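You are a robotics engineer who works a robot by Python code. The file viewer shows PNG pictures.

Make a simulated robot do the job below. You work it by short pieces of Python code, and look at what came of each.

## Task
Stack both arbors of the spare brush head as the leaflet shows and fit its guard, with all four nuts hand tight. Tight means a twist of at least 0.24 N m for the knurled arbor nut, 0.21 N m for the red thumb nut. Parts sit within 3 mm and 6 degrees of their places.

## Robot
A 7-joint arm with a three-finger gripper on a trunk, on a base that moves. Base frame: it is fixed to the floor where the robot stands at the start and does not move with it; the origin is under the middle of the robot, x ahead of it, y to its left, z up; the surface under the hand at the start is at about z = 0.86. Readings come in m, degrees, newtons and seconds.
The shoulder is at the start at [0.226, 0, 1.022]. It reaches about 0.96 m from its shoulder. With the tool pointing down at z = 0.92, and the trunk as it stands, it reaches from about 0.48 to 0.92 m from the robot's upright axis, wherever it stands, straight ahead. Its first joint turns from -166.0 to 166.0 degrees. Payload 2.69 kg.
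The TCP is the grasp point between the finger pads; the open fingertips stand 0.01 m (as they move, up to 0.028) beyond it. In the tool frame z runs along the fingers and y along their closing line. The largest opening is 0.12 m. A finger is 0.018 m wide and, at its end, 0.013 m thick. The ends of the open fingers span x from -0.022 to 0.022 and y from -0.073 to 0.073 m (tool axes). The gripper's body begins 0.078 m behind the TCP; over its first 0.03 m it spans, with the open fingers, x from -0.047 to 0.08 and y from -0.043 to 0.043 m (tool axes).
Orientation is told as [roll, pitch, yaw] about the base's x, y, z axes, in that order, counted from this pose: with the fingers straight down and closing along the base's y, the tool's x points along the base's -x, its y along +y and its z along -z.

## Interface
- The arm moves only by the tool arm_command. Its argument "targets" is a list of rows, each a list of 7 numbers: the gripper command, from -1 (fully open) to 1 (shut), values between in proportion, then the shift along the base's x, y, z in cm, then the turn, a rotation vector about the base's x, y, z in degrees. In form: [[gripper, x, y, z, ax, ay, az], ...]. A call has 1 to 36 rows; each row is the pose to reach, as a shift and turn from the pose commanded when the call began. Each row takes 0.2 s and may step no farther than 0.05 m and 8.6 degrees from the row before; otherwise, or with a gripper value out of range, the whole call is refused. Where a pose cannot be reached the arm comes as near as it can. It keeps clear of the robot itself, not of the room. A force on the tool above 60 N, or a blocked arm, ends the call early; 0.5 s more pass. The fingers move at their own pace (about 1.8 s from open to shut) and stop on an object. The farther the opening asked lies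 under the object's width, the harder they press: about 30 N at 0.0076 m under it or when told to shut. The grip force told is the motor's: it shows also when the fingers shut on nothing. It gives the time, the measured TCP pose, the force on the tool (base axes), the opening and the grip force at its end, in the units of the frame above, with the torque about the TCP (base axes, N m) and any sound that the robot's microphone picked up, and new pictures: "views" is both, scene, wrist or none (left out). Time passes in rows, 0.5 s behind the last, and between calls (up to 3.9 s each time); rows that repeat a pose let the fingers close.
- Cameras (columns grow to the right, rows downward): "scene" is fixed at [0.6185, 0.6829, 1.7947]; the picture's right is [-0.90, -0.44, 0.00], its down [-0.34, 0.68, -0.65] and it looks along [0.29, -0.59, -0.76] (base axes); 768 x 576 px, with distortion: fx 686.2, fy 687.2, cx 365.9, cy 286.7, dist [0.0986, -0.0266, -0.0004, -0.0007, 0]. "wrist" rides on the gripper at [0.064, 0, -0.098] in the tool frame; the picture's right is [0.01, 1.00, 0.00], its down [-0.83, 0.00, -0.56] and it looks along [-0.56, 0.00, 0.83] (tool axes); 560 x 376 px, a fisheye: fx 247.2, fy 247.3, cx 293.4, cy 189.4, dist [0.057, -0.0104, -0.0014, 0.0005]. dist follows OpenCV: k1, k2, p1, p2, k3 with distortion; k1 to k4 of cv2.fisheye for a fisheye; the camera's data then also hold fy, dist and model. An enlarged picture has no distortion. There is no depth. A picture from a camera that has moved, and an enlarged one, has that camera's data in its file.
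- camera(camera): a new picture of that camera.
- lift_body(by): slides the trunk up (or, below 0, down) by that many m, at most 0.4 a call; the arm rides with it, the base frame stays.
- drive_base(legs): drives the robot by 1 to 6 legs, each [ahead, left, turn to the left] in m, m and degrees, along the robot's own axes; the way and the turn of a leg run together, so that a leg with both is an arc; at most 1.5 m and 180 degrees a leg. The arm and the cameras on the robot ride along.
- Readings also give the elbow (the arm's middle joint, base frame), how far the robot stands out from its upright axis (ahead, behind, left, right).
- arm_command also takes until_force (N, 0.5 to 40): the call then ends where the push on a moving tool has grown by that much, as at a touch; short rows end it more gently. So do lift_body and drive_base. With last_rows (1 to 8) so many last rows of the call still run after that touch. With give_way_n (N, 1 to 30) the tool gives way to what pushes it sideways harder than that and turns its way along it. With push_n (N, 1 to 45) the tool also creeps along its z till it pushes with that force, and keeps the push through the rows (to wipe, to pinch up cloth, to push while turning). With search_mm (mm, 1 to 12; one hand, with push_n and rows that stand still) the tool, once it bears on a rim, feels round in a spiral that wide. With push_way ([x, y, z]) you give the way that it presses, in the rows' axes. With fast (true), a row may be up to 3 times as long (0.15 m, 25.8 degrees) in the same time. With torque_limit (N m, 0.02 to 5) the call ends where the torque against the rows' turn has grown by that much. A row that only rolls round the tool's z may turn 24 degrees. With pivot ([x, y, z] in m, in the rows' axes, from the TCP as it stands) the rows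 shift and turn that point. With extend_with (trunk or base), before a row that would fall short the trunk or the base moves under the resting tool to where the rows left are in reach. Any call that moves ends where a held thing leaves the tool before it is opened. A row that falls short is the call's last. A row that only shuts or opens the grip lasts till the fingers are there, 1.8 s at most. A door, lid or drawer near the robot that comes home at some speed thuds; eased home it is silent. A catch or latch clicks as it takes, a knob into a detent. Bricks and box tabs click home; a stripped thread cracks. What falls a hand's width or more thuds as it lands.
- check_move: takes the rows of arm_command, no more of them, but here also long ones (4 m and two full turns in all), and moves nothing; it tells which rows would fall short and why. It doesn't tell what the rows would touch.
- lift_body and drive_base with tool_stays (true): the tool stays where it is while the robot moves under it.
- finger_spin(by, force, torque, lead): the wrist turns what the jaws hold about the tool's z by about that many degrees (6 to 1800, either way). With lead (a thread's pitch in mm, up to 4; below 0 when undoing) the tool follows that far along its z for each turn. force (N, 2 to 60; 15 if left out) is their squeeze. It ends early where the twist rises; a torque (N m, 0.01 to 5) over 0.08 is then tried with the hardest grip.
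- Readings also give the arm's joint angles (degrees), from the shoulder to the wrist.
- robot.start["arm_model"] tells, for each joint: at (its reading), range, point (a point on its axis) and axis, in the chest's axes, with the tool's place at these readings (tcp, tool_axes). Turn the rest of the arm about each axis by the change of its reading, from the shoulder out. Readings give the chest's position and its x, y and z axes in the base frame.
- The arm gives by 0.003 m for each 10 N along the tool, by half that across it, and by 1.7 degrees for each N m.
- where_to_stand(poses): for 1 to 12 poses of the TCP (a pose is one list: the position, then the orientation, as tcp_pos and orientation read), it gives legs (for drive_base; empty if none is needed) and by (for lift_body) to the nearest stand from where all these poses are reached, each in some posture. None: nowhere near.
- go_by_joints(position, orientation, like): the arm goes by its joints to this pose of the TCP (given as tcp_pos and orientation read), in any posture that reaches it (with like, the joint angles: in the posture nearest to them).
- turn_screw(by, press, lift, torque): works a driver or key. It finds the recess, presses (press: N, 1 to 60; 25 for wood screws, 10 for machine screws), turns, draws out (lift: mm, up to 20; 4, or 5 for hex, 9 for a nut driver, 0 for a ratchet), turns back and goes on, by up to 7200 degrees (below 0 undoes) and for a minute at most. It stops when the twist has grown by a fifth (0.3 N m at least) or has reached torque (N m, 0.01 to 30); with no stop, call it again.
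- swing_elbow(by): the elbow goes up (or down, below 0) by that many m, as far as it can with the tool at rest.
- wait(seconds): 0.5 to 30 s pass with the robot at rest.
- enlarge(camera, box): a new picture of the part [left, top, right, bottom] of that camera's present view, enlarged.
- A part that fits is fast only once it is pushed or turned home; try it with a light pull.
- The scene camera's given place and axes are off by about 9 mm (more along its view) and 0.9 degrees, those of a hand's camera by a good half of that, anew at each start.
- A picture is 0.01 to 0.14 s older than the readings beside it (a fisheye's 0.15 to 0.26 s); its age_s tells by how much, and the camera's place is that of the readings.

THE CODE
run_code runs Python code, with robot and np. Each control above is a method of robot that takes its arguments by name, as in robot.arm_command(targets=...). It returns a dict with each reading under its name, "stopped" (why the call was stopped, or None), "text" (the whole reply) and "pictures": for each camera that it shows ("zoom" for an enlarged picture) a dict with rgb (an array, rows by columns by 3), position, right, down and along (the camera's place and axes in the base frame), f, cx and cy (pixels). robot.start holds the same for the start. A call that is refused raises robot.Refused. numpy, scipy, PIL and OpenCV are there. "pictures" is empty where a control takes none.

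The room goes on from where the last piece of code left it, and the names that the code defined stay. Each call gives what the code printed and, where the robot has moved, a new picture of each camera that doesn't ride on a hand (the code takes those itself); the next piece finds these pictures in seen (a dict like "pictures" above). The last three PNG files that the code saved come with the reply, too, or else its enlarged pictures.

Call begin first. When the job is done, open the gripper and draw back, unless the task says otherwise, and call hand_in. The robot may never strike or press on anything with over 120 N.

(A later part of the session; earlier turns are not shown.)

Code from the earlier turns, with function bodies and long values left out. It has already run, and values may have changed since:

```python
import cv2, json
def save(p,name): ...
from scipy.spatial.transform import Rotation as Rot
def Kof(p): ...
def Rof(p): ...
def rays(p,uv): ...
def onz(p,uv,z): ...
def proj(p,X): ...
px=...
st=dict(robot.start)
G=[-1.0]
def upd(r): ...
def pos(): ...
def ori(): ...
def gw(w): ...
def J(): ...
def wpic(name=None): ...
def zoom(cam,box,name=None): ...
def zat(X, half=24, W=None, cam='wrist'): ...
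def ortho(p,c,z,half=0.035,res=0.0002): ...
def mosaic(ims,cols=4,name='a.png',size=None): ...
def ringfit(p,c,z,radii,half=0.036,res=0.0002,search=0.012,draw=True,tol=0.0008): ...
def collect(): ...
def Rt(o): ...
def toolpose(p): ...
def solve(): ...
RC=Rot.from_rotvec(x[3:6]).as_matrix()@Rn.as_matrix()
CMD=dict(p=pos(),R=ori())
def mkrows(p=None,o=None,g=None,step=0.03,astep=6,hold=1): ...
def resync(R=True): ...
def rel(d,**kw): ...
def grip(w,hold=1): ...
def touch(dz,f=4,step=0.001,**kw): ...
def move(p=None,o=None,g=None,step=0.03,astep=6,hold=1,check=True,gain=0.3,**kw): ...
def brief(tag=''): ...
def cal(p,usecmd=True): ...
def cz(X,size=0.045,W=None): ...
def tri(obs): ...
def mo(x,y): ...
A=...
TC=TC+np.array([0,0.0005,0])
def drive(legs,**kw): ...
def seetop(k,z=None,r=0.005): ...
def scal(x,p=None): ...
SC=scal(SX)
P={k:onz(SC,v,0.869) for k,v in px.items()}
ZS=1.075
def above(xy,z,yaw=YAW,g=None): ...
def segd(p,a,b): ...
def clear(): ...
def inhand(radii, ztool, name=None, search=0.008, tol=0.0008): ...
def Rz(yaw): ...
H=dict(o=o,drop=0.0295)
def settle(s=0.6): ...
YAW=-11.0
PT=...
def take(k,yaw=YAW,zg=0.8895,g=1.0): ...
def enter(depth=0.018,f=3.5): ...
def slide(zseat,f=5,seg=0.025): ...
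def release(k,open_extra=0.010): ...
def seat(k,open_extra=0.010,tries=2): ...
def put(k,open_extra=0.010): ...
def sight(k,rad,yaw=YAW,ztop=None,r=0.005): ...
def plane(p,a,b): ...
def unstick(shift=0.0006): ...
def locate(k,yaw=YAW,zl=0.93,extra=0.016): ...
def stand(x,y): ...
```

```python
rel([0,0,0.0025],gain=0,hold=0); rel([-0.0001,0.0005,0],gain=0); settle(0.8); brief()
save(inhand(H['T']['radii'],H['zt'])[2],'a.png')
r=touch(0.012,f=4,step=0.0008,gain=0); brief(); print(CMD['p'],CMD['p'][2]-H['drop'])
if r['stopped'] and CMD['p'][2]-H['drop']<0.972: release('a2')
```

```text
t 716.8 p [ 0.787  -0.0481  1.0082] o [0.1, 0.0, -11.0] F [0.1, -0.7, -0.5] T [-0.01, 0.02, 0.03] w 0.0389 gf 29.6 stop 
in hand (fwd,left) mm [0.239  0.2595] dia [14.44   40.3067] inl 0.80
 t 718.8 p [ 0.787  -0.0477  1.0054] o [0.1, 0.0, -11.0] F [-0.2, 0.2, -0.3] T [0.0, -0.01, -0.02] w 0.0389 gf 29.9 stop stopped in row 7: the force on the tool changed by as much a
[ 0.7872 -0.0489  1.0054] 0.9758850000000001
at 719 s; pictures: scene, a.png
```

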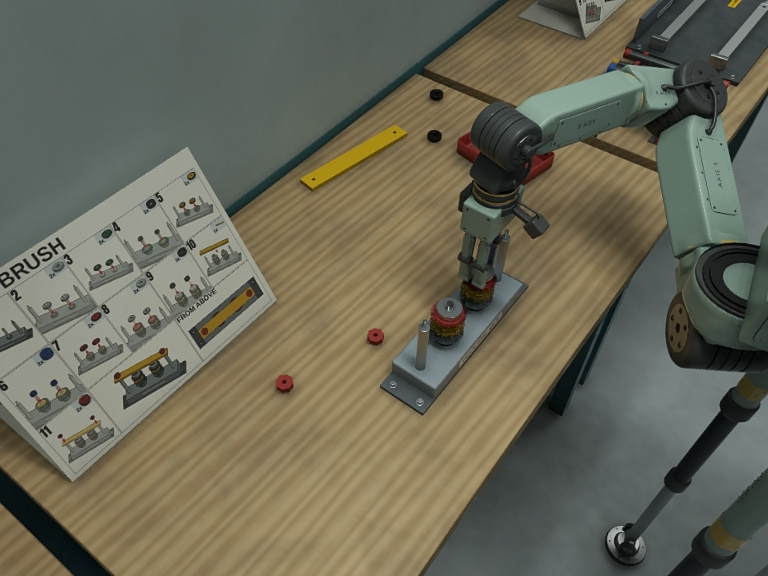

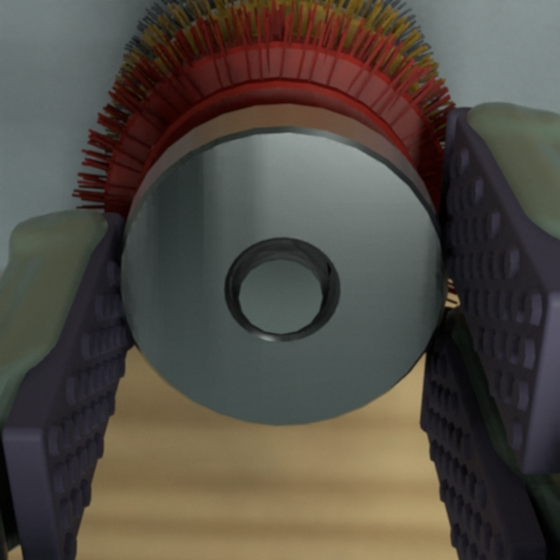

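```python
def wiggle(dz=0.0025,rad=0.0008,n=10):
    rows=[[G[0],0,0,-dz*50,0,0,0]]+[[G[0],rad*100*np.cos(a),rad*100*np.sin(a),-dz*100,0,0,0] for a in np.linspace(0,2*np.pi,n)]+[[G[0],0,0,-dz*100,0,0,0]]*3
    upd(robot.arm_command(targets=[[float(x) for x in r] for r in rows])); CMD['p']=CMD['p']-[0,0,dz]; brief('wiggle')
wiggle()
if st['force'][2]<2.5:
    r=touch(0.009,f=4,step=0.0008,gain=0); brief(); print(CMD['p'],CMD['p'][2]-H['drop'])
    if r['stopped'] and CMD['p'][2]-H['drop']<0.972: release('a2')
else: save(inhand(H['T']['radii'],H['zt'])[2],'a.png')
```

```text
wiggle t 721.6 p [ 0.7879 -0.05    1.0033] o [0.1, 0.0, -11.0] F [-1.1, 1.0, -0.3] T [0.0, 0.0, 0.04] w 0.0389 gf 30.2 stop 
 t 724.2 p [ 0.7888 -0.0495  0.9967] o [0.1, 0.0, -11.0] F [0.6, -0.7, 0.9] T [-0.02, 0.0, -0.03] w 0.0389 gf 29.6 stop stopped in row 11: the force on the tool changed by as much 
[ 0.7872 -0.0489  0.9967] 0.9671850000000001
clear t 728.2 p [ 0.7871 -0.0496  1.0515] o [0.1, 0.0, -11.0] F [0.1, -0.2, -0.5] T [0.0, 0.0, 0.03] w 0.0499 gf 0.1 stop 
{'a1': np.float64(0.9774849999999999), 'a2': np.float64(0.975685)}
at 728 s; pictures: scene, c.png
```

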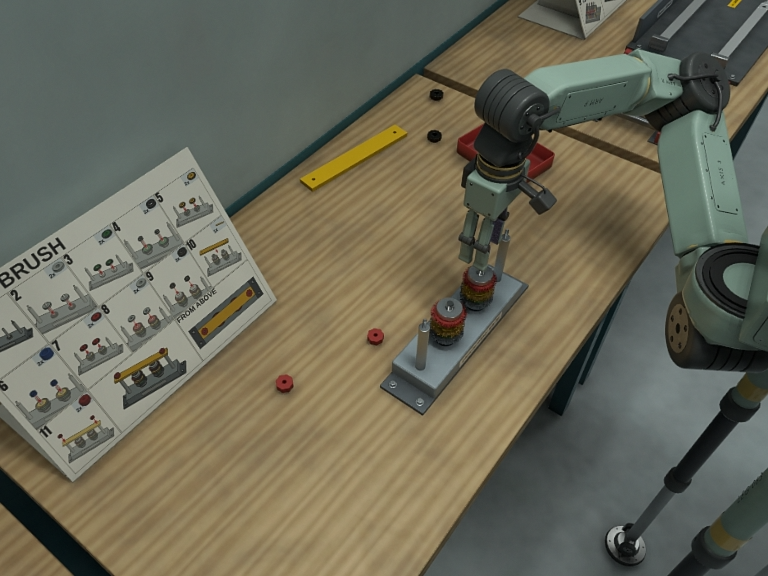

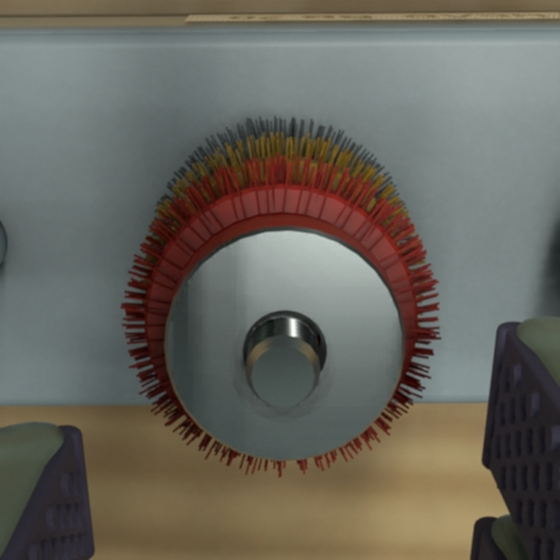

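```python
move([0.70,-0.01,ZS]); move([0.70,-0.005,1.02]); settle()
save(cz([0.795,-0.005,0.95],0.085),'a.png')
mosaic([cz([*A['a1'],0.985],0.012)['rgb'],cz([*A['a2'],0.985],0.012)['rgb']],2,'b.png')
above([0.80,-0.25],ZS,-30); zoom('scene',[400,230,530,380],'c.png')
```

```text
at 734 s; pictures: scene, a.png, b.png, c.png
```

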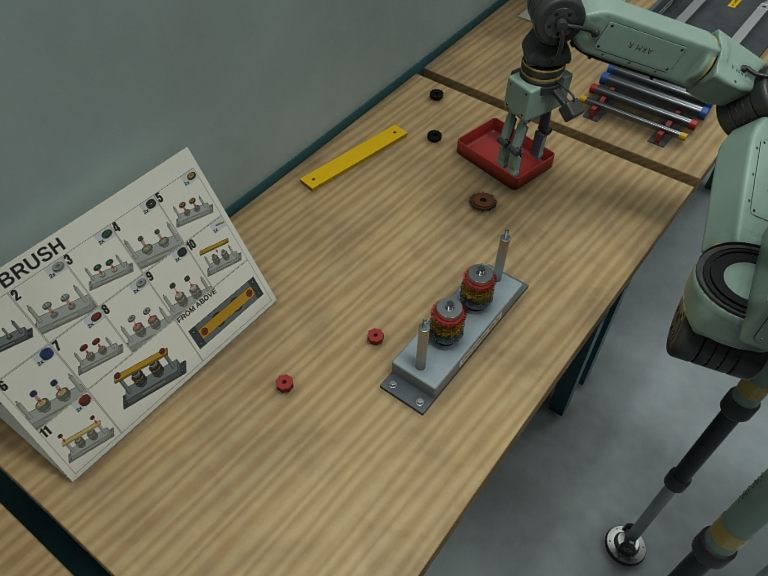

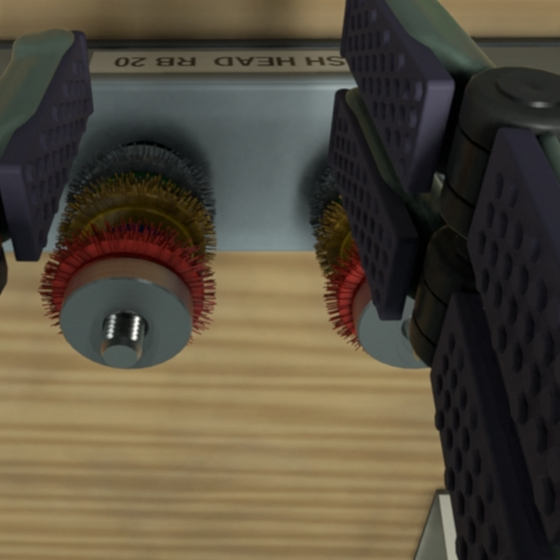

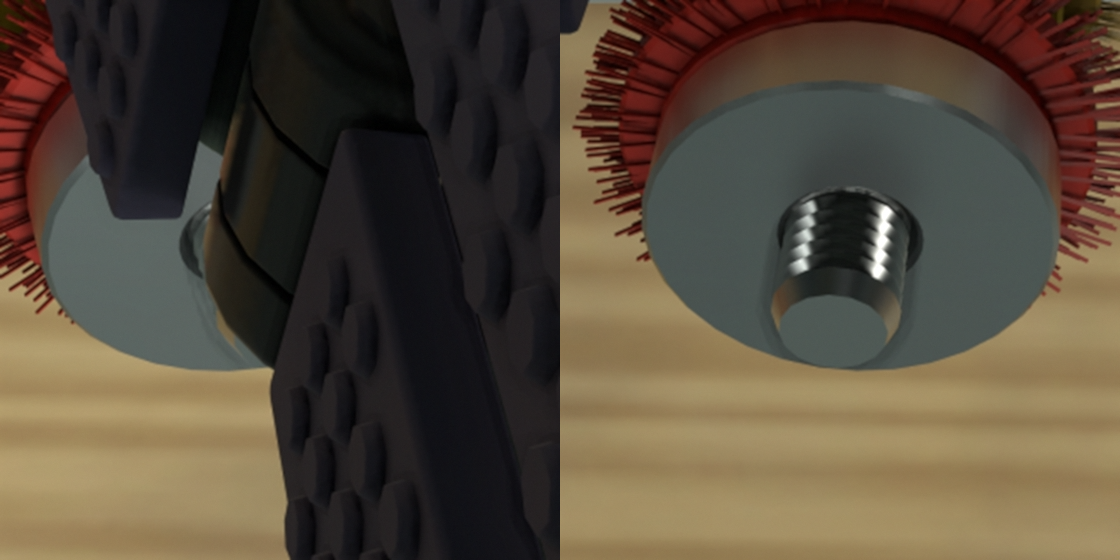

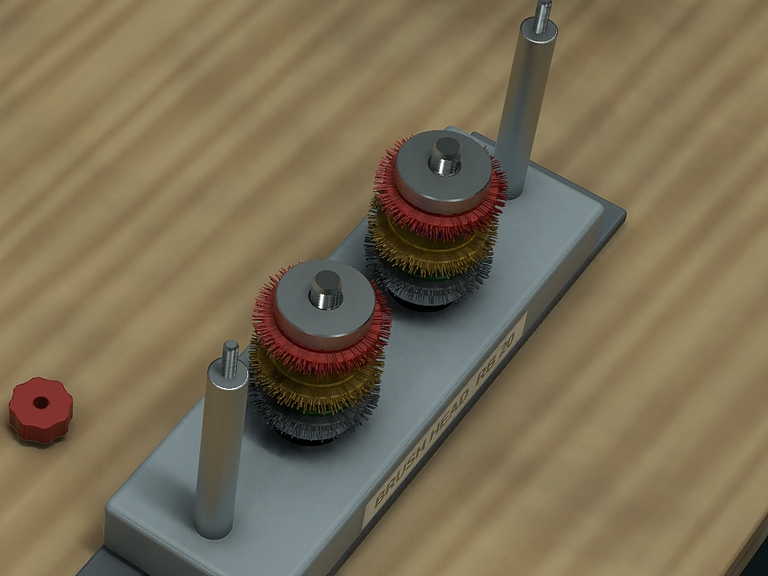

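```python
stand(0.34,-0.19)
P['n2']=onz(SC,px['n2'],0.872); P['n1']=onz(SC,px['n1'],0.872)
above(P['n2'],0.935,-25,g=gw(0.046)); settle(); J(); wpic('b.png')
c=np.r_[P['n2'][:2],0.872]; z=cz(c,0.025); im=ortho(z,c,0.872,0.025,0.0001); 
mosaic([np.clip((im/255.)**0.6*255,0,255).astype(np.uint8),np.clip((cv2.resize(z['rgb'],(500,500))/255.)**0.6*255,0,255).astype(np.uint8)],2)
```

```text
drive t 736.1 p [ 0.9193 -0.3771  1.0753] o [-0.2, -0.3, -29.3] F [-0.6, -1.3, 0.1] T [0.06, -0.01, 0.02] w 0.0499 gf 0.2 stop 
J [86.8, 111.2, -60.8, 104.9, -60.5, 110.3, -121.6] elbow [0.6152, -0.5084, 1.1698] base [0.3383, -0.1858, 0.2] chest [0.465, -0.185, 1.0232]
J [75.6, 102.5, -81.5, 84.8, -78.1, 99.3, -143.6] elbow [0.6862, -0.5134, 1.1068] base [0.3386, -0.1862, 0.2] chest [0.4662, -0.1835, 1.0206]
at 740 s; pictures: scene, b.png, a.png
```

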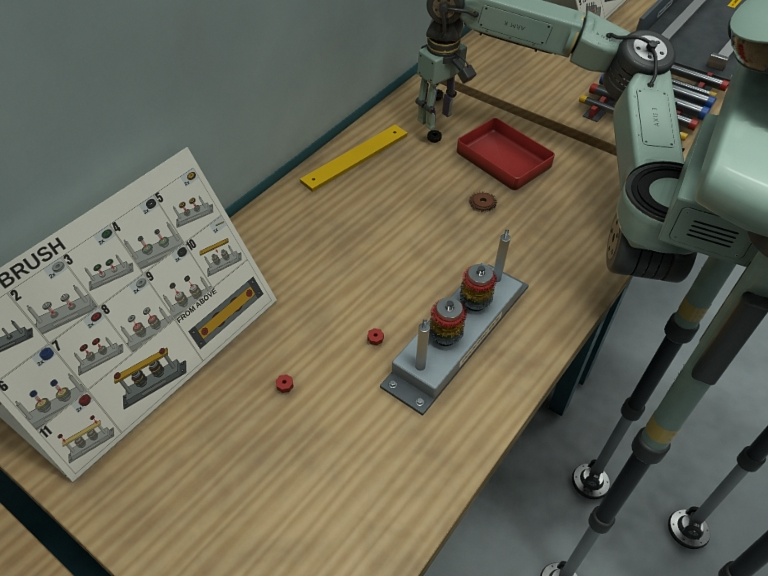

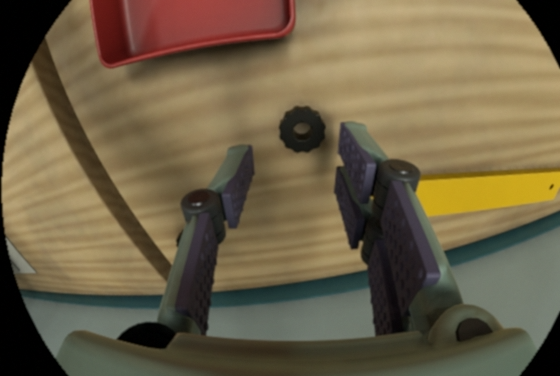

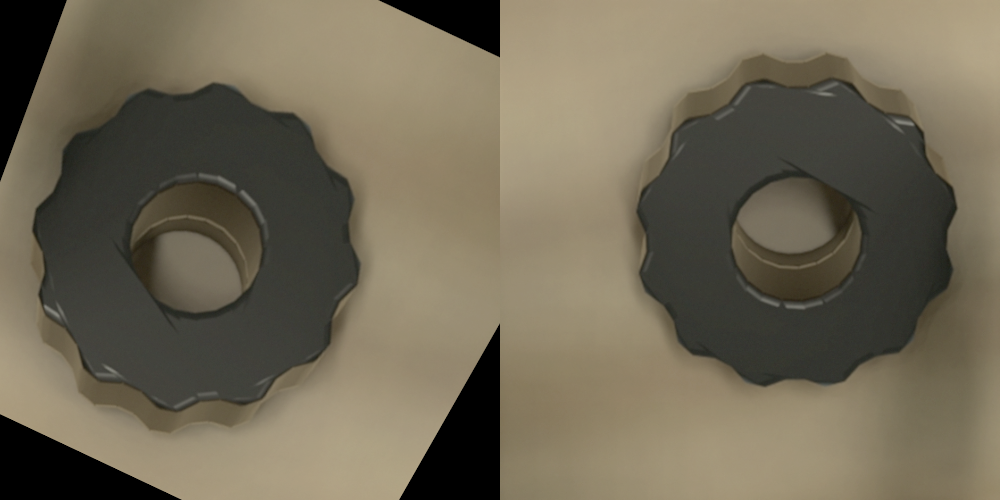

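```python
PT['n']=dict(radii=[0.0069],t=0.0125,D=0.032)
C,rr,inl,im=ringfit(z,c,0.8725,[0.0069],half=0.02,res=0.0001,search=0.008); print(C,rr*2,inl); P['n2']=C
def inhand(radii,ztool,name=None,search=0.008,tol=0.0008,rz=None):
    W=wpic(); F=np.diag([-1.,1,-1])
    def totool(p):
        q=dict(p); q['position']=F@TC; M=F@RC; q['right'],q['down'],q['along']=M.T; return q
    c=np.array([0,0,-ztool]); z=zat(c,247*(max(max(radii),0.014)+0.012)/0.13,totool(W)); z=totool(z)
    C,rr,inl,im=ringfit(z,c,c[2],radii,half=max(max(radii),0.014)*1.05+search+0.003,res=0.00015,search=search,tol=tol)
    print('in hand (fwd,left) mm',C[:2]*1e3,'dia',rr*2e3,'inl %.2f'%inl)
    return C[:2],im,z
def bright(im,g=0.6): return np.clip((im/255.)**g*255,0,255).astype(np.uint8)
im=take('n2',yaw=-25); o,im,z=inhand([0.0069],H['zt'],search=0.004); mosaic([bright(im),bright(z['rgb'])],2,size=560)
```

```text
[ 1.0422 -0.4743  0.8725] [0.013] 0.6388888888888888
arm axis to pins 0.217 elbow [ 0.6863 -0.5196  1.0852]
gripped t 743.9 p [ 1.0418 -0.474   0.8899] o [0.1, 0.0, -25.1] F [0.5, 1.3, 0.1] T [0.03, -0.01, 0.0] w 0.0314 gf 29.2 stop 
lifted t 745.6 p [ 1.0429 -0.4733  0.9196] o [0.0, 0.0, -25.1] F [0.3, -0.7, -0.8] T [0.02, -0.03, 0.05] w 0.0314 gf 29.6 stop 
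in hand (fwd,left) mm [0.7865 0.1654] dia [13.4057] inl 0.60
in hand (fwd,left) mm [0.7922 0.1619] dia [13.4167] inl 0.56
at 746 s; pictures: scene, b.png, a.png
```

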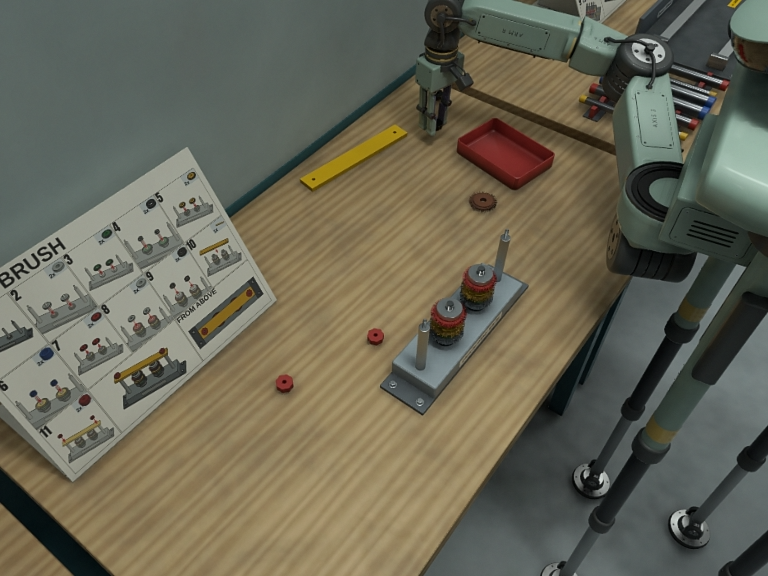

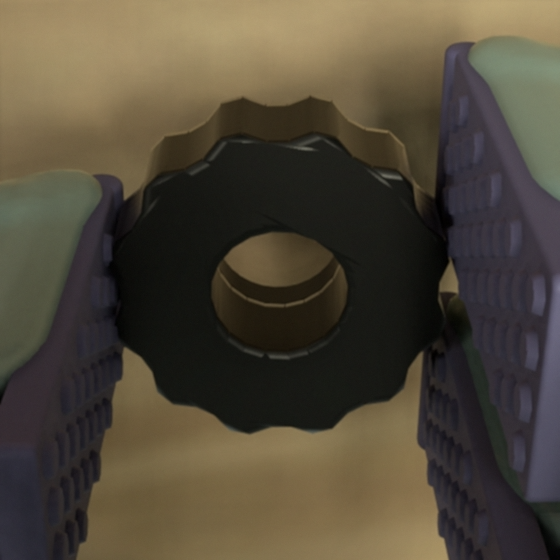

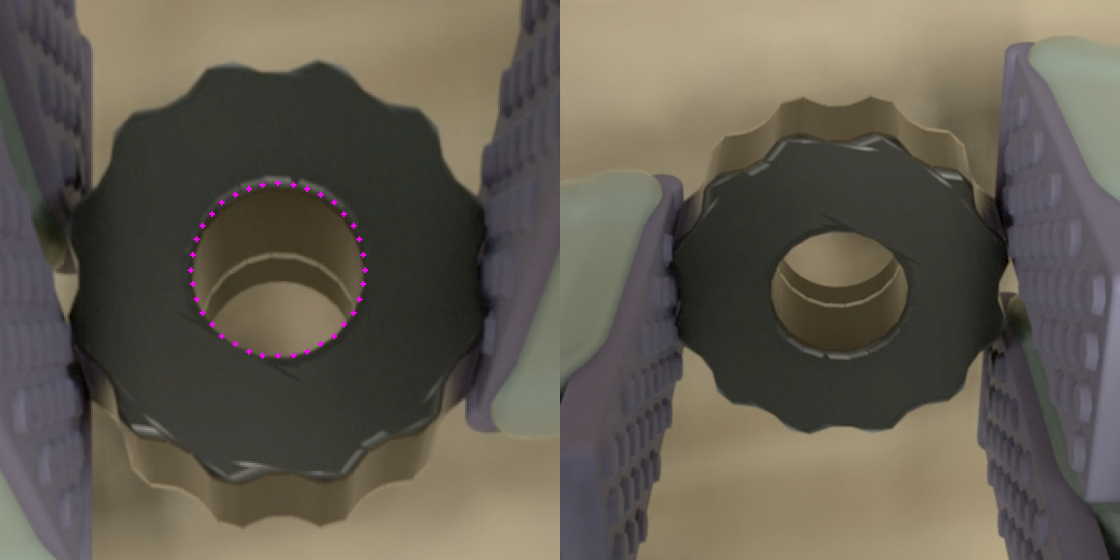

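```python
above([0.98,-0.2],ZS,-20); stand(0.22,-0.06)
A['a1']=np.array([0.8035,0.0394]); A['a2']=np.array([0.7868,-0.0491])
H['o']=np.array([0.0004,0.00025])
sight('a1',0.016); r=touch(0.012,f=3.5,step=0.0007,gain=0); brief(); print(r['text']); print('underside',CMD['p'][2]-H['drop']); settle(0.5)
o,im,z=inhand([0.0069],H['zt'],search=0.004); mosaic([bright(im),bright(z['rgb'])],2,size=560)
```

```text
drive t 751.2 p [ 0.8614 -0.0768  1.0743] o [0.0, 0.0, -20.1] F [0.3, 0.2, 0.1] T [0.02, 0.0, 0.03] w 0.0314 gf 29.7 stop 
J [62.4, 117.2, -66.0, 102.6, -57.1, 104.9, -109.5] elbow [0.6208, -0.3215, 1.1999] base [0.2188, -0.0577, -0.0] chest [0.3464, -0.0584, 1.0232]
top a1 [0.8036 0.0398 0.9917] d [0.1235 0.3632] [0.0099] 0.71
over t 755.3 p [0.8027 0.0388 1.0257] o [-0.1, 0.0, -11.0] F [0.6, -0.4, 0.2] T [0.06, -0.02, -0.01] w 0.0314 gf 29.9 stop 
[0.8033 0.0393 1.0255]
 t 758.6 p [0.8029 0.0404 1.0185] o [-0.1, 0.0, -11.1] F [0.9, 0.1, 0.4] T [0.02, -0.05, 0.01] w 0.0314 gf 29.4 stop stopped in row 14: the force on the tool changed by as much 
time_s: 758.6
tcp_pos: [0.8029, 0.0404, 1.0185]
orientation: [-0.1, 0.0, -11.1]
force: [0.9, 0.1, 0.4]
wrist_torque: [0.02, -0.05, 0.01]
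width: 0.0314
grip_force: 29.4
joint angles: [51.2, 114.2, -66.1, 116.9, -57.4, 98.4, -95.6]
elbow: [0.6758, -0.2904, 1.185]
joints allow a turn about the tool's z of: [270.0, -80.0]
trunk travel left (down, up): [-0.6, 0.013]
robot x, y, heading: [0.2185, -0.0574, -0.1]
stands out: [0.632, 0.306, 0.306, 0.306]
chest position: [0.346, -0.0582, 1.0231]
chest axes: [[1.0, -0.0009, 0.0], [0.0009, 1.0, 0.0], [0.0, 0.0, 1.0]]
stopped in row 14: the force on the tool changed by as much as was asked; the commanded pose now lies on the row's line, as far along as the tool got
underside 0.9887549999999999
in hand (fwd,left) mm [0.8394 0.2032] dia [13.2863] inl 0.64
at 759 s; pictures: scene, a.png
```

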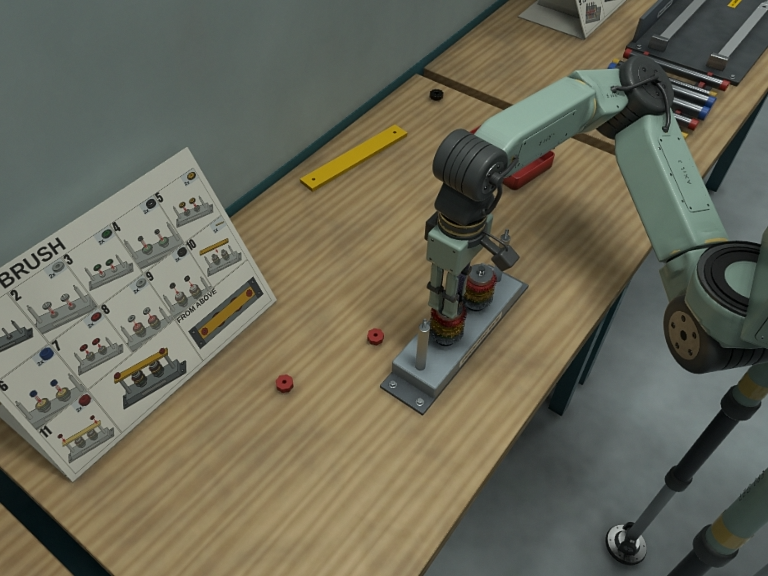

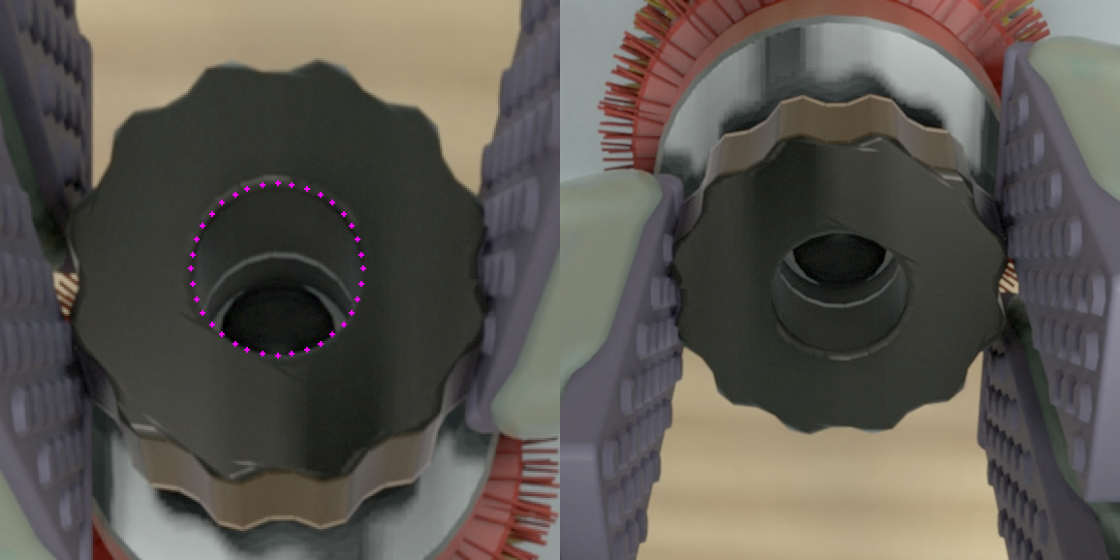

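```python
rel([0,0,-0.002],gain=0,hold=0,step=0.001); settle(1); brief()
wiggle(0.0,0.0009); settle(1); brief(); print(CMD['p'])
o,im,z=inhand([0.0069],H['zt'],search=0.004); mosaic([bright(im),bright(z['rgb'])],2,size=560)
```

```text
t 761.0 p [0.8044 0.0398 1.0163] o [-0.1, 0.0, -11.1] F [1.0, -0.2, -0.6] T [-0.02, -0.01, 0.01] w 0.0314 gf 29.7 stop 
wiggle t 763.8 p [0.804  0.0392 1.0171] o [-0.1, 0.0, -11.1] F [0.4, -0.6, -1.0] T [0.03, -0.01, -0.01] w 0.0314 gf 29.7 stop 
 t 764.8 p [0.8041 0.0392 1.0171] o [-0.1, 0.0, -11.1] F [0.2, -1.0, -0.7] T [-0.03, -0.01, 0.05] w 0.0314 gf 30.1 stop 
[0.8033 0.0393 1.0165]
in hand (fwd,left) mm [1.1095 0.2325] dia [13.3153] inl 0.47
at 765 s; pictures: scene, a.png
```

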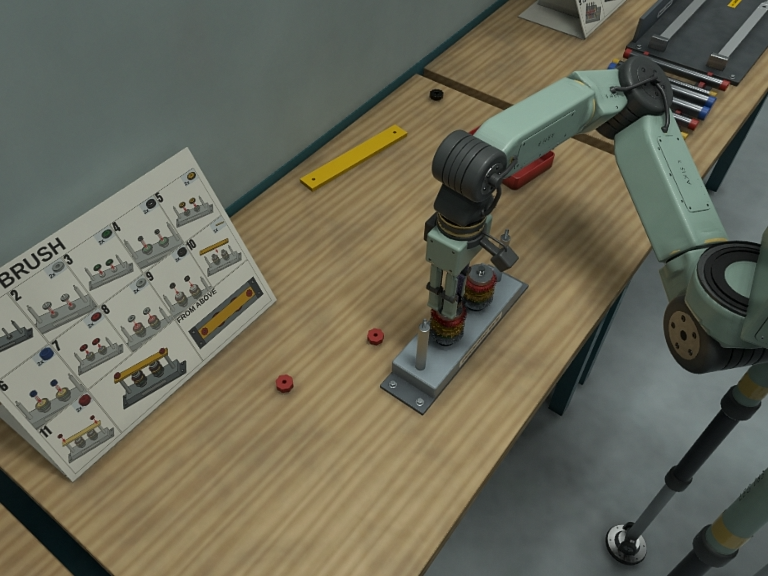

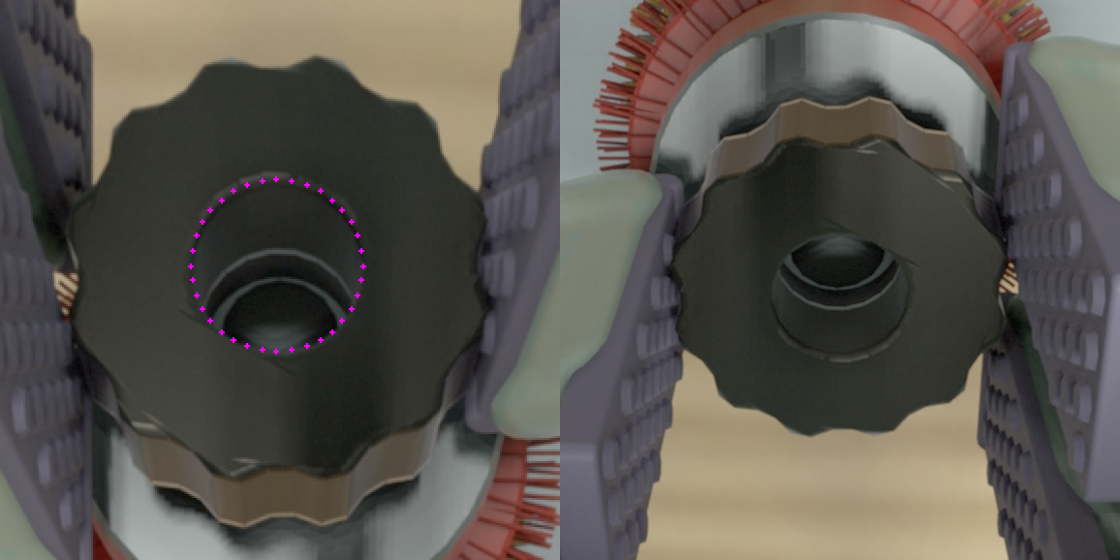

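```python
rel([0.0003,-0.0001,0],gain=0,hold=0)
r=touch(0.008,f=3.5,step=0.0006,gain=0); brief(); print('underside',CMD['p'][2]-H['drop'])
rel([0,0,-0.0015],gain=0,hold=0,step=0.001); settle(1); brief()
o,im,z=inhand([0.0069],H['zt'],search=0.004); mosaic([bright(im),bright(z['rgb'])],2,size=560)
```

```text
t 767.6 p [0.8039 0.0388 1.014 ] o [-0.1, -0.1, -11.1] F [0.2, 0.2, 0.4] T [0.0, 0.01, -0.02] w 0.0314 gf 29.7 stop stopped in row 10: the force on the tool changed by as much 
underside 0.984255
 t 769.1 p [0.8039 0.0388 1.014 ] o [-0.1, -0.1, -11.1] F [-0.5, 0.0, 3.0] T [0.0, -0.04, 0.02] w 0.0314 gf 30.2 stop 
in hand (fwd,left) mm [1.1911 0.1913] dia [13.3667] inl 0.54
at 769 s; pictures: scene, a.png
```

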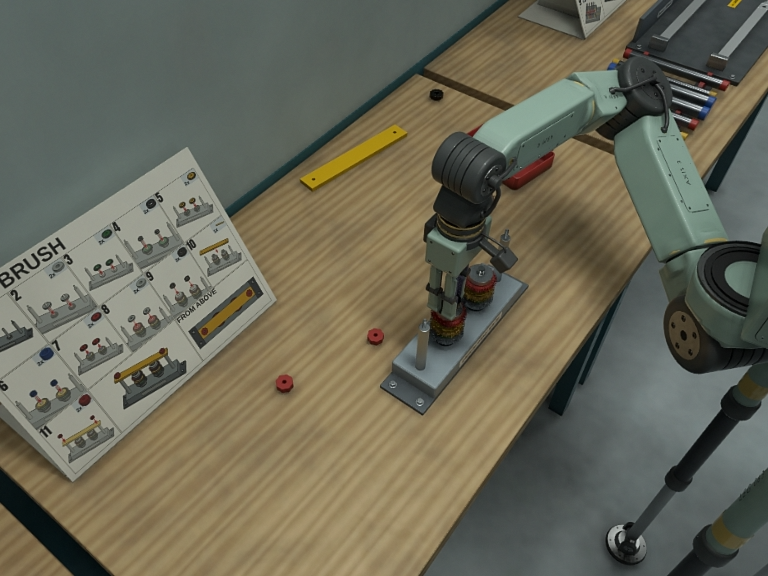

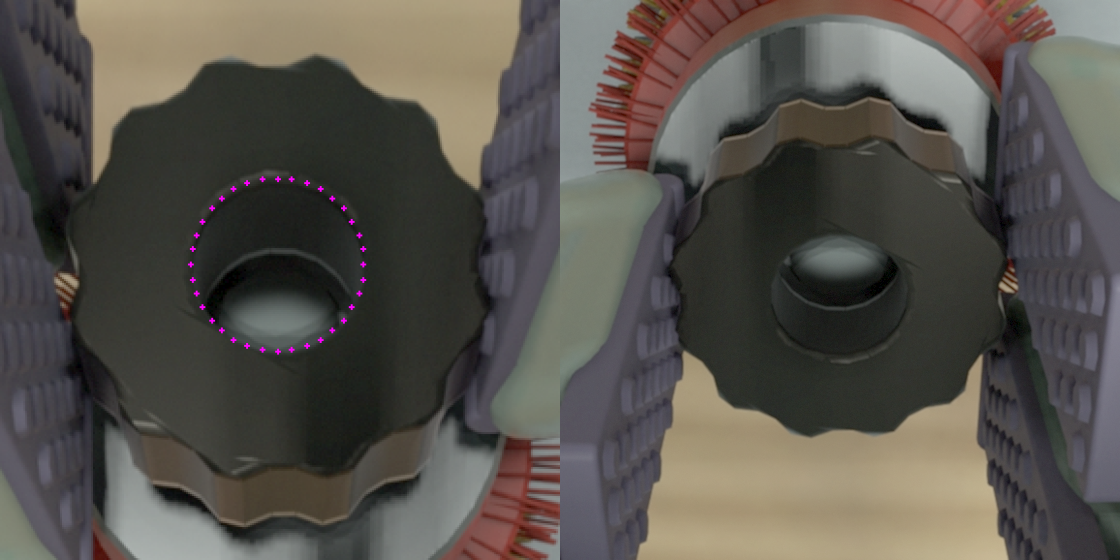

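```python
def twist(deg,lead=0.0,step=8,hold=2,**kw):
    # deg>0: clockwise seen from above
    n=int(np.ceil(abs(deg)/step)); dz=-lead*1e-3*deg/360
    rows=[[G[0],0,0,float(dz*100*i/n),0,0,float(-deg*i/n)] for i in range(1,n+1)]; rows+=[rows[-1]]*hold
    r=upd(robot.arm_command(targets=rows,**kw))
    if r['stopped']: CMD['R']=Rot.from_euler('z',st['orientation'][2],degrees=True); CMD['p'][2]=pos()[2]
    else: CMD['R']=Rot.from_euler('z',-deg,degrees=True)*CMD['R']; CMD['p']=CMD['p']+[0,0,dz]
    brief('twist'); 
    for l in r['text'].split('\n'):
        if any(w in l for w in('sound','stopped','click','crack','heard')): print('  ',l)
    return r
for i in range(2):
    r=twist(125,1.75,torque_limit=0.2)
    if r['stopped']: break
print(r['text'])
o,im,z=inhand([0.0069],H['zt'],search=0.004); mosaic([bright(im),bright(z['rgb'])],2,size=560)
```

```text
twist t 772.8 p [0.8018 0.0382 1.0117] o [0.0, -0.3, -135.7] F [-5.2, -3.4, 3.2] T [-0.04, 0.04, 0.06] w 0.0308 gf 29.6 stop 
twist t 776.5 p [0.8014 0.0416 1.011 ] o [0.3, -0.3, 99.5] F [-4.0, 6.7, 3.0] T [0.11, 0.01, 0.01] w 0.0308 gf 29.9 stop 
time_s: 776.5
tcp_pos: [0.8014, 0.0416, 1.011]
orientation: [0.3, -0.3, 99.5]
force: [-4.0, 6.7, 3.0]
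mean force: [-3.96, 4.3, 2.79]
wrist_torque: [0.11, 0.01, 0.01]
width: 0.0308
grip_force: 29.9
joint angles: [52.2, 115.9, -67.6, 117.4, -56.4, 95.8, 152.8]
elbow: [0.6675, -0.2913, 1.1931]
joints allow a turn about the tool's z of: [20.0, -330.0]
trunk travel left (down, up): [-0.6, 0.013]
robot x, y, heading: [0.2185, -0.0573, -0.0]
stands out: [0.629, 0.306, 0.306, 0.306]
chest position: [0.3457, -0.059, 1.0218]
chest axes: [[1.0, -0.0008, 0.0004], [0.0008, 1.0, -0.0004], [-0.0004, 0.0004, 1.0]]
in hand (fwd,left) mm [2.1292 0.6901] dia [14.4862] inl 0.39
at 777 s; pictures: scene, a.png
```

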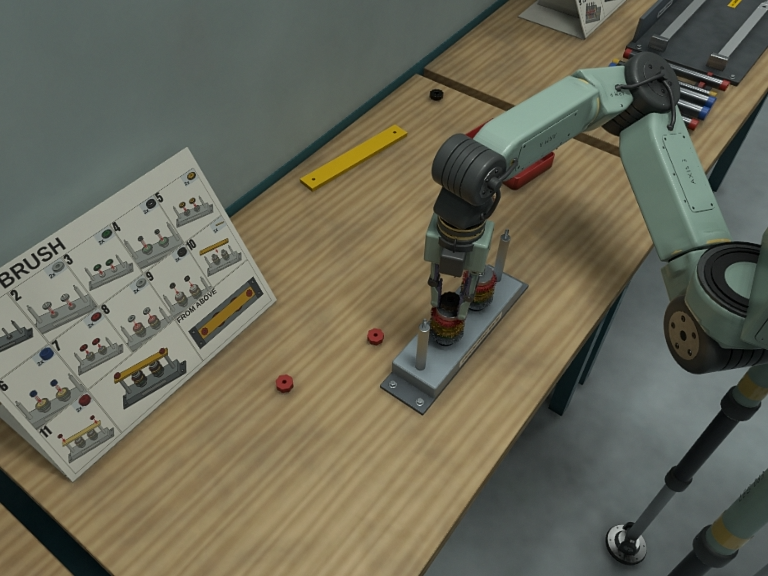

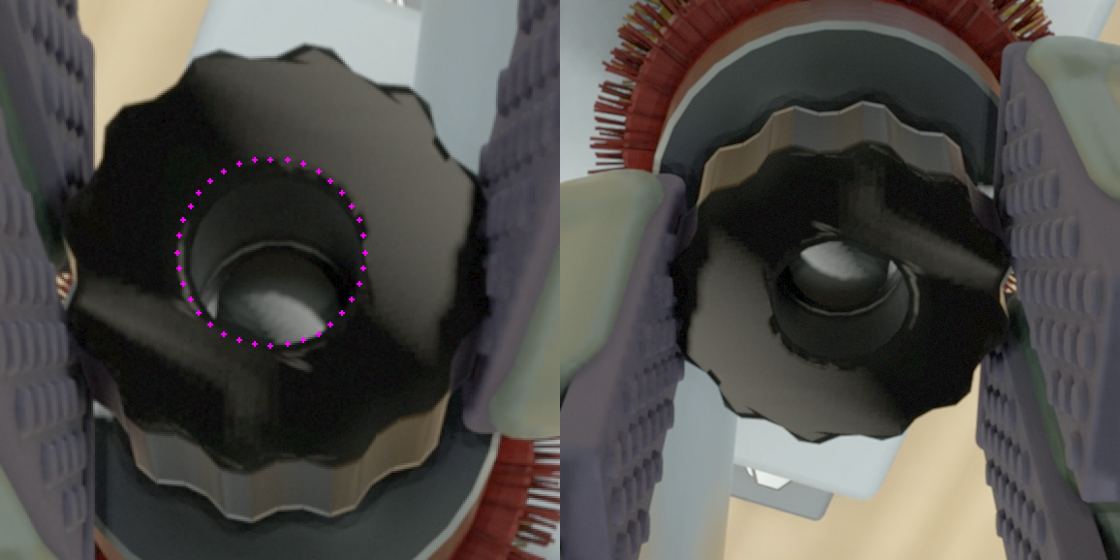

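```python
print(CMD['p'])
rel([-0.0006,0.0005,0.001],gain=0,hold=0); settle(1); brief()
rel([0,0,0.002],gain=0,hold=0,step=0.001); settle(1); brief()
o,im,z=inhand([0.0069],H['zt'],search=0.004); mosaic([bright(im),bright(z['rgb'])],2,size=560)
```

```text
[0.8036 0.0392 1.0113]
 t 777.9 p [0.8014 0.0416 1.011 ] o [0.2, -0.3, 99.2] F [-0.8, 3.1, 1.1] T [0.09, 0.0, 0.03] w 0.0308 gf 29.9 stop 
 t 779.5 p [0.8014 0.0416 1.011 ] o [0.2, -0.4, 99.2] F [-2.6, 5.0, -5.1] T [0.13, 0.0, 0.0] w 0.0308 gf 30.4 stop 
in hand (fwd,left) mm [2.1907 0.6179] dia [14.4086] inl 0.40
at 780 s; pictures: scene, a.png
```

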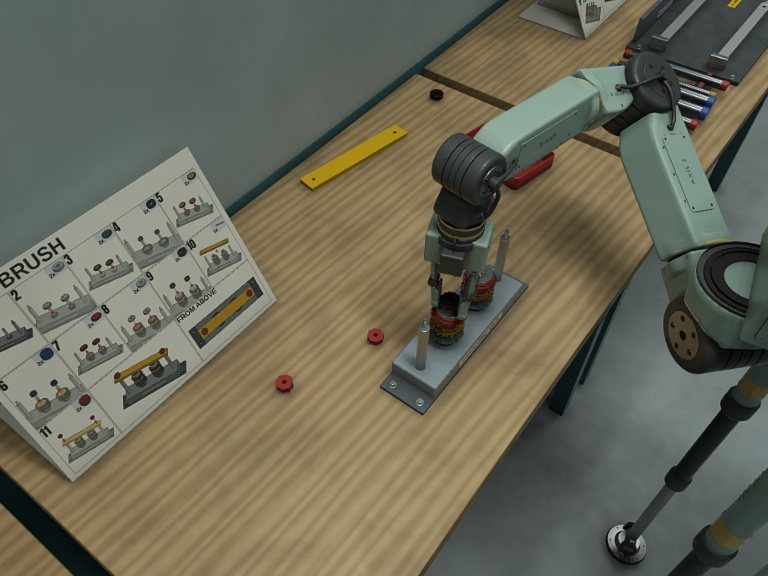

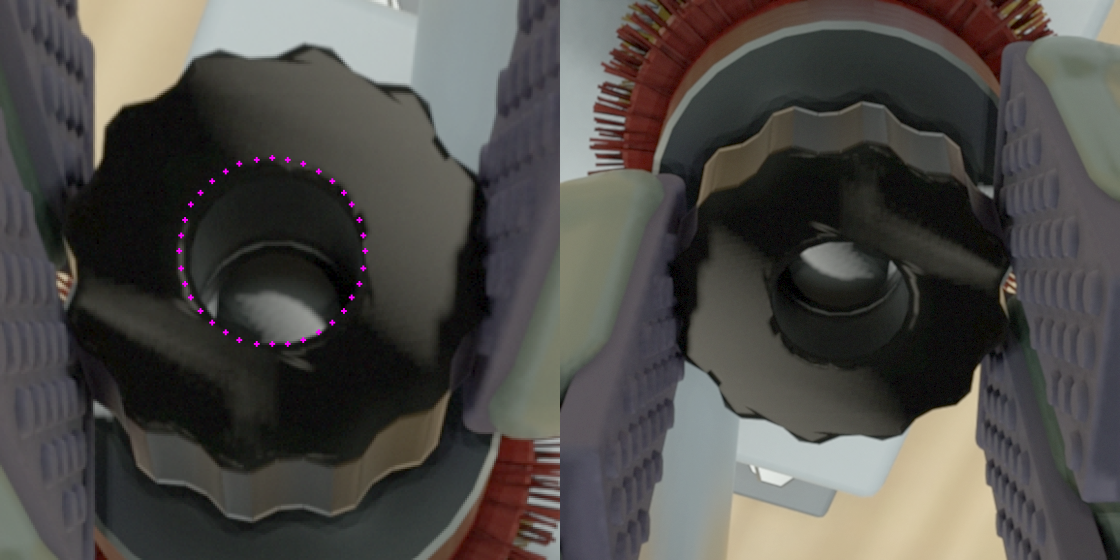

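```python
rel([0,0,-0.0016],gain=0,hold=0); grip(0.042,1); brief()
move([0.8031,0.0396,1.0145],gain=0.2)
twist(-250,0,step=20); move([0.8031,0.0396,1.0145],[0,0,YAW],gain=0.2); brief()
grip(0.027,2); settle(1); brief()
o,im,z=inhand([0.0069],H['zt']+0.002,search=0.004); mosaic([bright(im),bright(z['rgb'])],2,size=560,name='b.png')
r=upd(robot.finger_spin(by=720,force=15,torque=0.36,lead=1.75)); print(r['text']); resync(); settle(0.5)
o,im,z=inhand([0.0069],H['zt']+0.002,search=0.004); mosaic([bright(im),bright(z['rgb'])],2,size=560)
```

```text
t 781.0 p [0.8014 0.0414 1.0108] o [0.2, -0.4, 99.1] F [-0.3, -0.3, 0.0] T [0.03, 0.03, 0.03] w 0.0418 gf 0.1 stop 
twist t 785.0 p [0.804  0.0395 1.0157] o [0.1, 0.2, -11.0] F [-0.1, -0.1, 0.8] T [0.01, 0.03, 0.01] w 0.0418 gf 0.2 stop 
 t 785.5 p [0.8039 0.0393 1.0155] o [0.1, 0.2, -11.1] F [-0.3, 0.5, 0.7] T [0.01, 0.03, 0.0] w 0.0418 gf 0.0 stop 
 t 787.7 p [0.8039 0.0391 1.0155] o [0.1, 0.2, -11.1] F [-0.3, -1.0, -0.8] T [0.01, 0.05, 0.02] w 0.0313 gf 14.4 stop 
in hand (fwd,left) mm [2.3382 0.6772] dia [13.3775] inl 0.58
time_s: 828.4
tcp_pos: [0.803, 0.0402, 1.0107]
orientation: [-0.5, -0.6, 169.4]
force: [-0.8, -0.1, -0.1]
mean force: [0.02, 0.09, 0.12]
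wrist_torque: [0.02, -0.04, 0.01]
width: 0.0471
grip_force: 0.1
joint angles: [55.9, 123.8, -71.1, 117.3, -51.2, 88.7, 77.4]
elbow: [0.6398, -0.2821, 1.2315]
trunk travel left (down, up): [-0.598, 0.015]
robot x, y, heading: [0.2185, -0.0574, -0.1]
stands out: [0.671, 0.306, 0.306, 0.306]
chest position: [0.3461, -0.0588, 1.0208]
chest axes: [[1.0, -0.0009, 0.0], [0.0009, 1.0, 0.0], [0.0, 0.0, 1.0]]
fingers rolled: 720.0
strokes: 5
in hand (fwd,left) mm [3.073  0.5544] dia [13.6522] inl 0.58
at 829 s; pictures: scene, b.png, a.png
```

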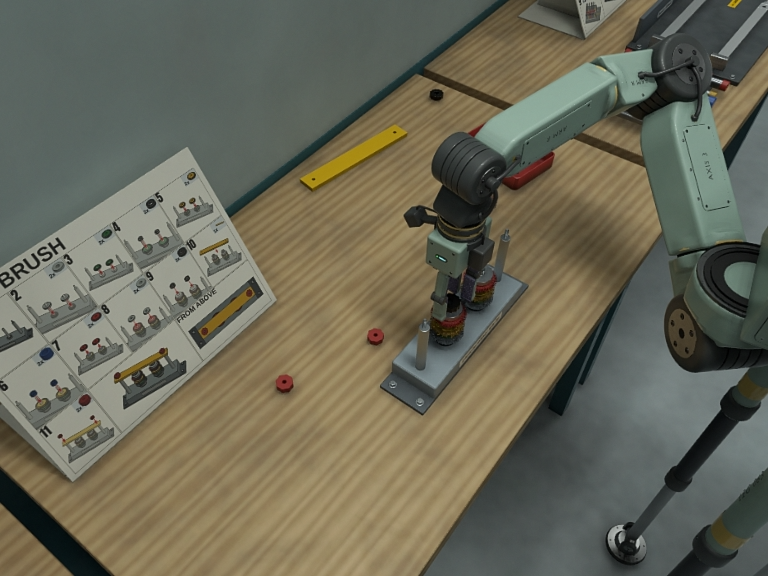

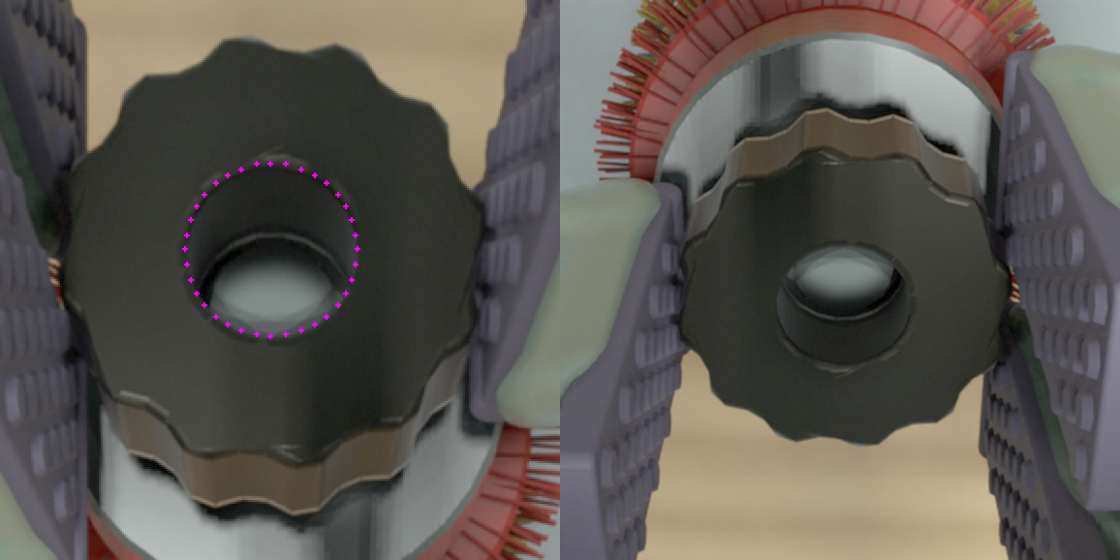

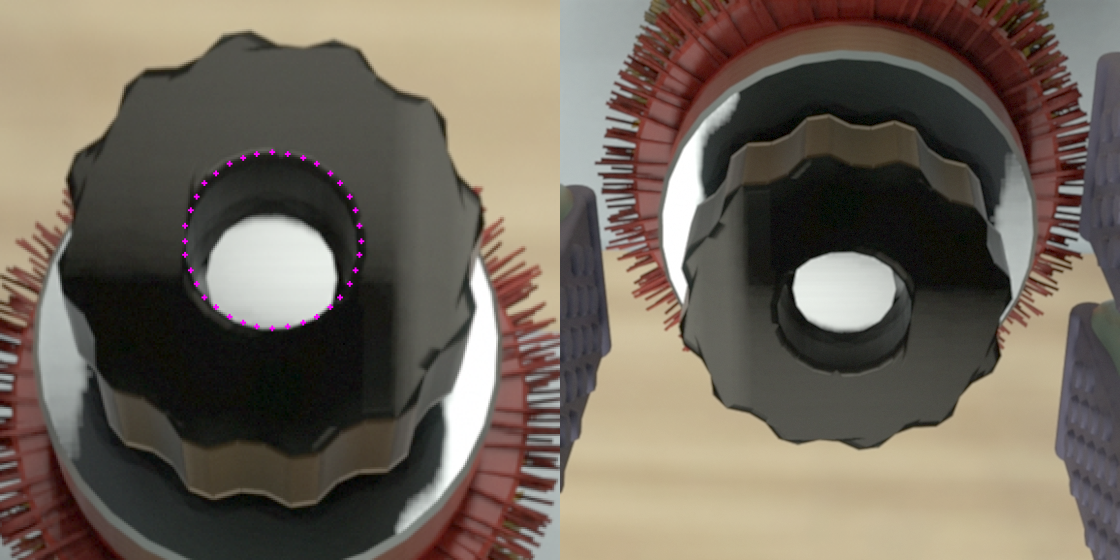

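```python
move([0.8031,0.0396,1.0128],[0,0,169],gain=0.2); brief()
r=upd(robot.finger_spin(by=1260,force=15,torque=0.36,lead=1.5)); print(r['text']); resync(); settle(0.5)
o,im,z=inhand([0.0069],H['zt']+0.002,search=0.004); mosaic([bright(im),bright(z['rgb'])],2,size=560)
```

```text
t 829.4 p [0.8027 0.04   1.0135] o [0.1, 0.1, 168.8] F [0.4, 0.5, 0.2] T [0.05, 0.02, 0.0] w 0.0308 gf 6.3 stop 
time_s: 874.1
tcp_pos: [0.8035, 0.0408, 1.0103]
orientation: [0.3, 0.0, -179.4]
force: [1.0, 0.0, 0.6]
mean force: [-0.24, 0.5, -0.02]
wrist_torque: [0.03, 0.01, -0.01]
width: 0.0461
grip_force: 0.0
joint angles: [51.0, 113.7, -66.5, 117.4, -58.1, 98.2, 73.1]
elbow: [0.6756, -0.2902, 1.1764]
trunk travel left (down, up): [-0.597, 0.016]
robot x, y, heading: [0.2185, -0.0574, -0.1]
stands out: [0.67, 0.306, 0.306, 0.306]
chest position: [0.3461, -0.0593, 1.0183]
chest axes: [[1.0, -0.0009, 0.0], [0.0009, 1.0, 0.0], [0.0, 0.0, 1.0]]
fingers rolled: 517.0
strokes: 5
stopped: the twist at the wrist rose to the torque asked for
in hand (fwd,left) mm [2.9447 0.1062] dia [13.2628] inl 0.46
at 875 s; pictures: scene, a.png
```

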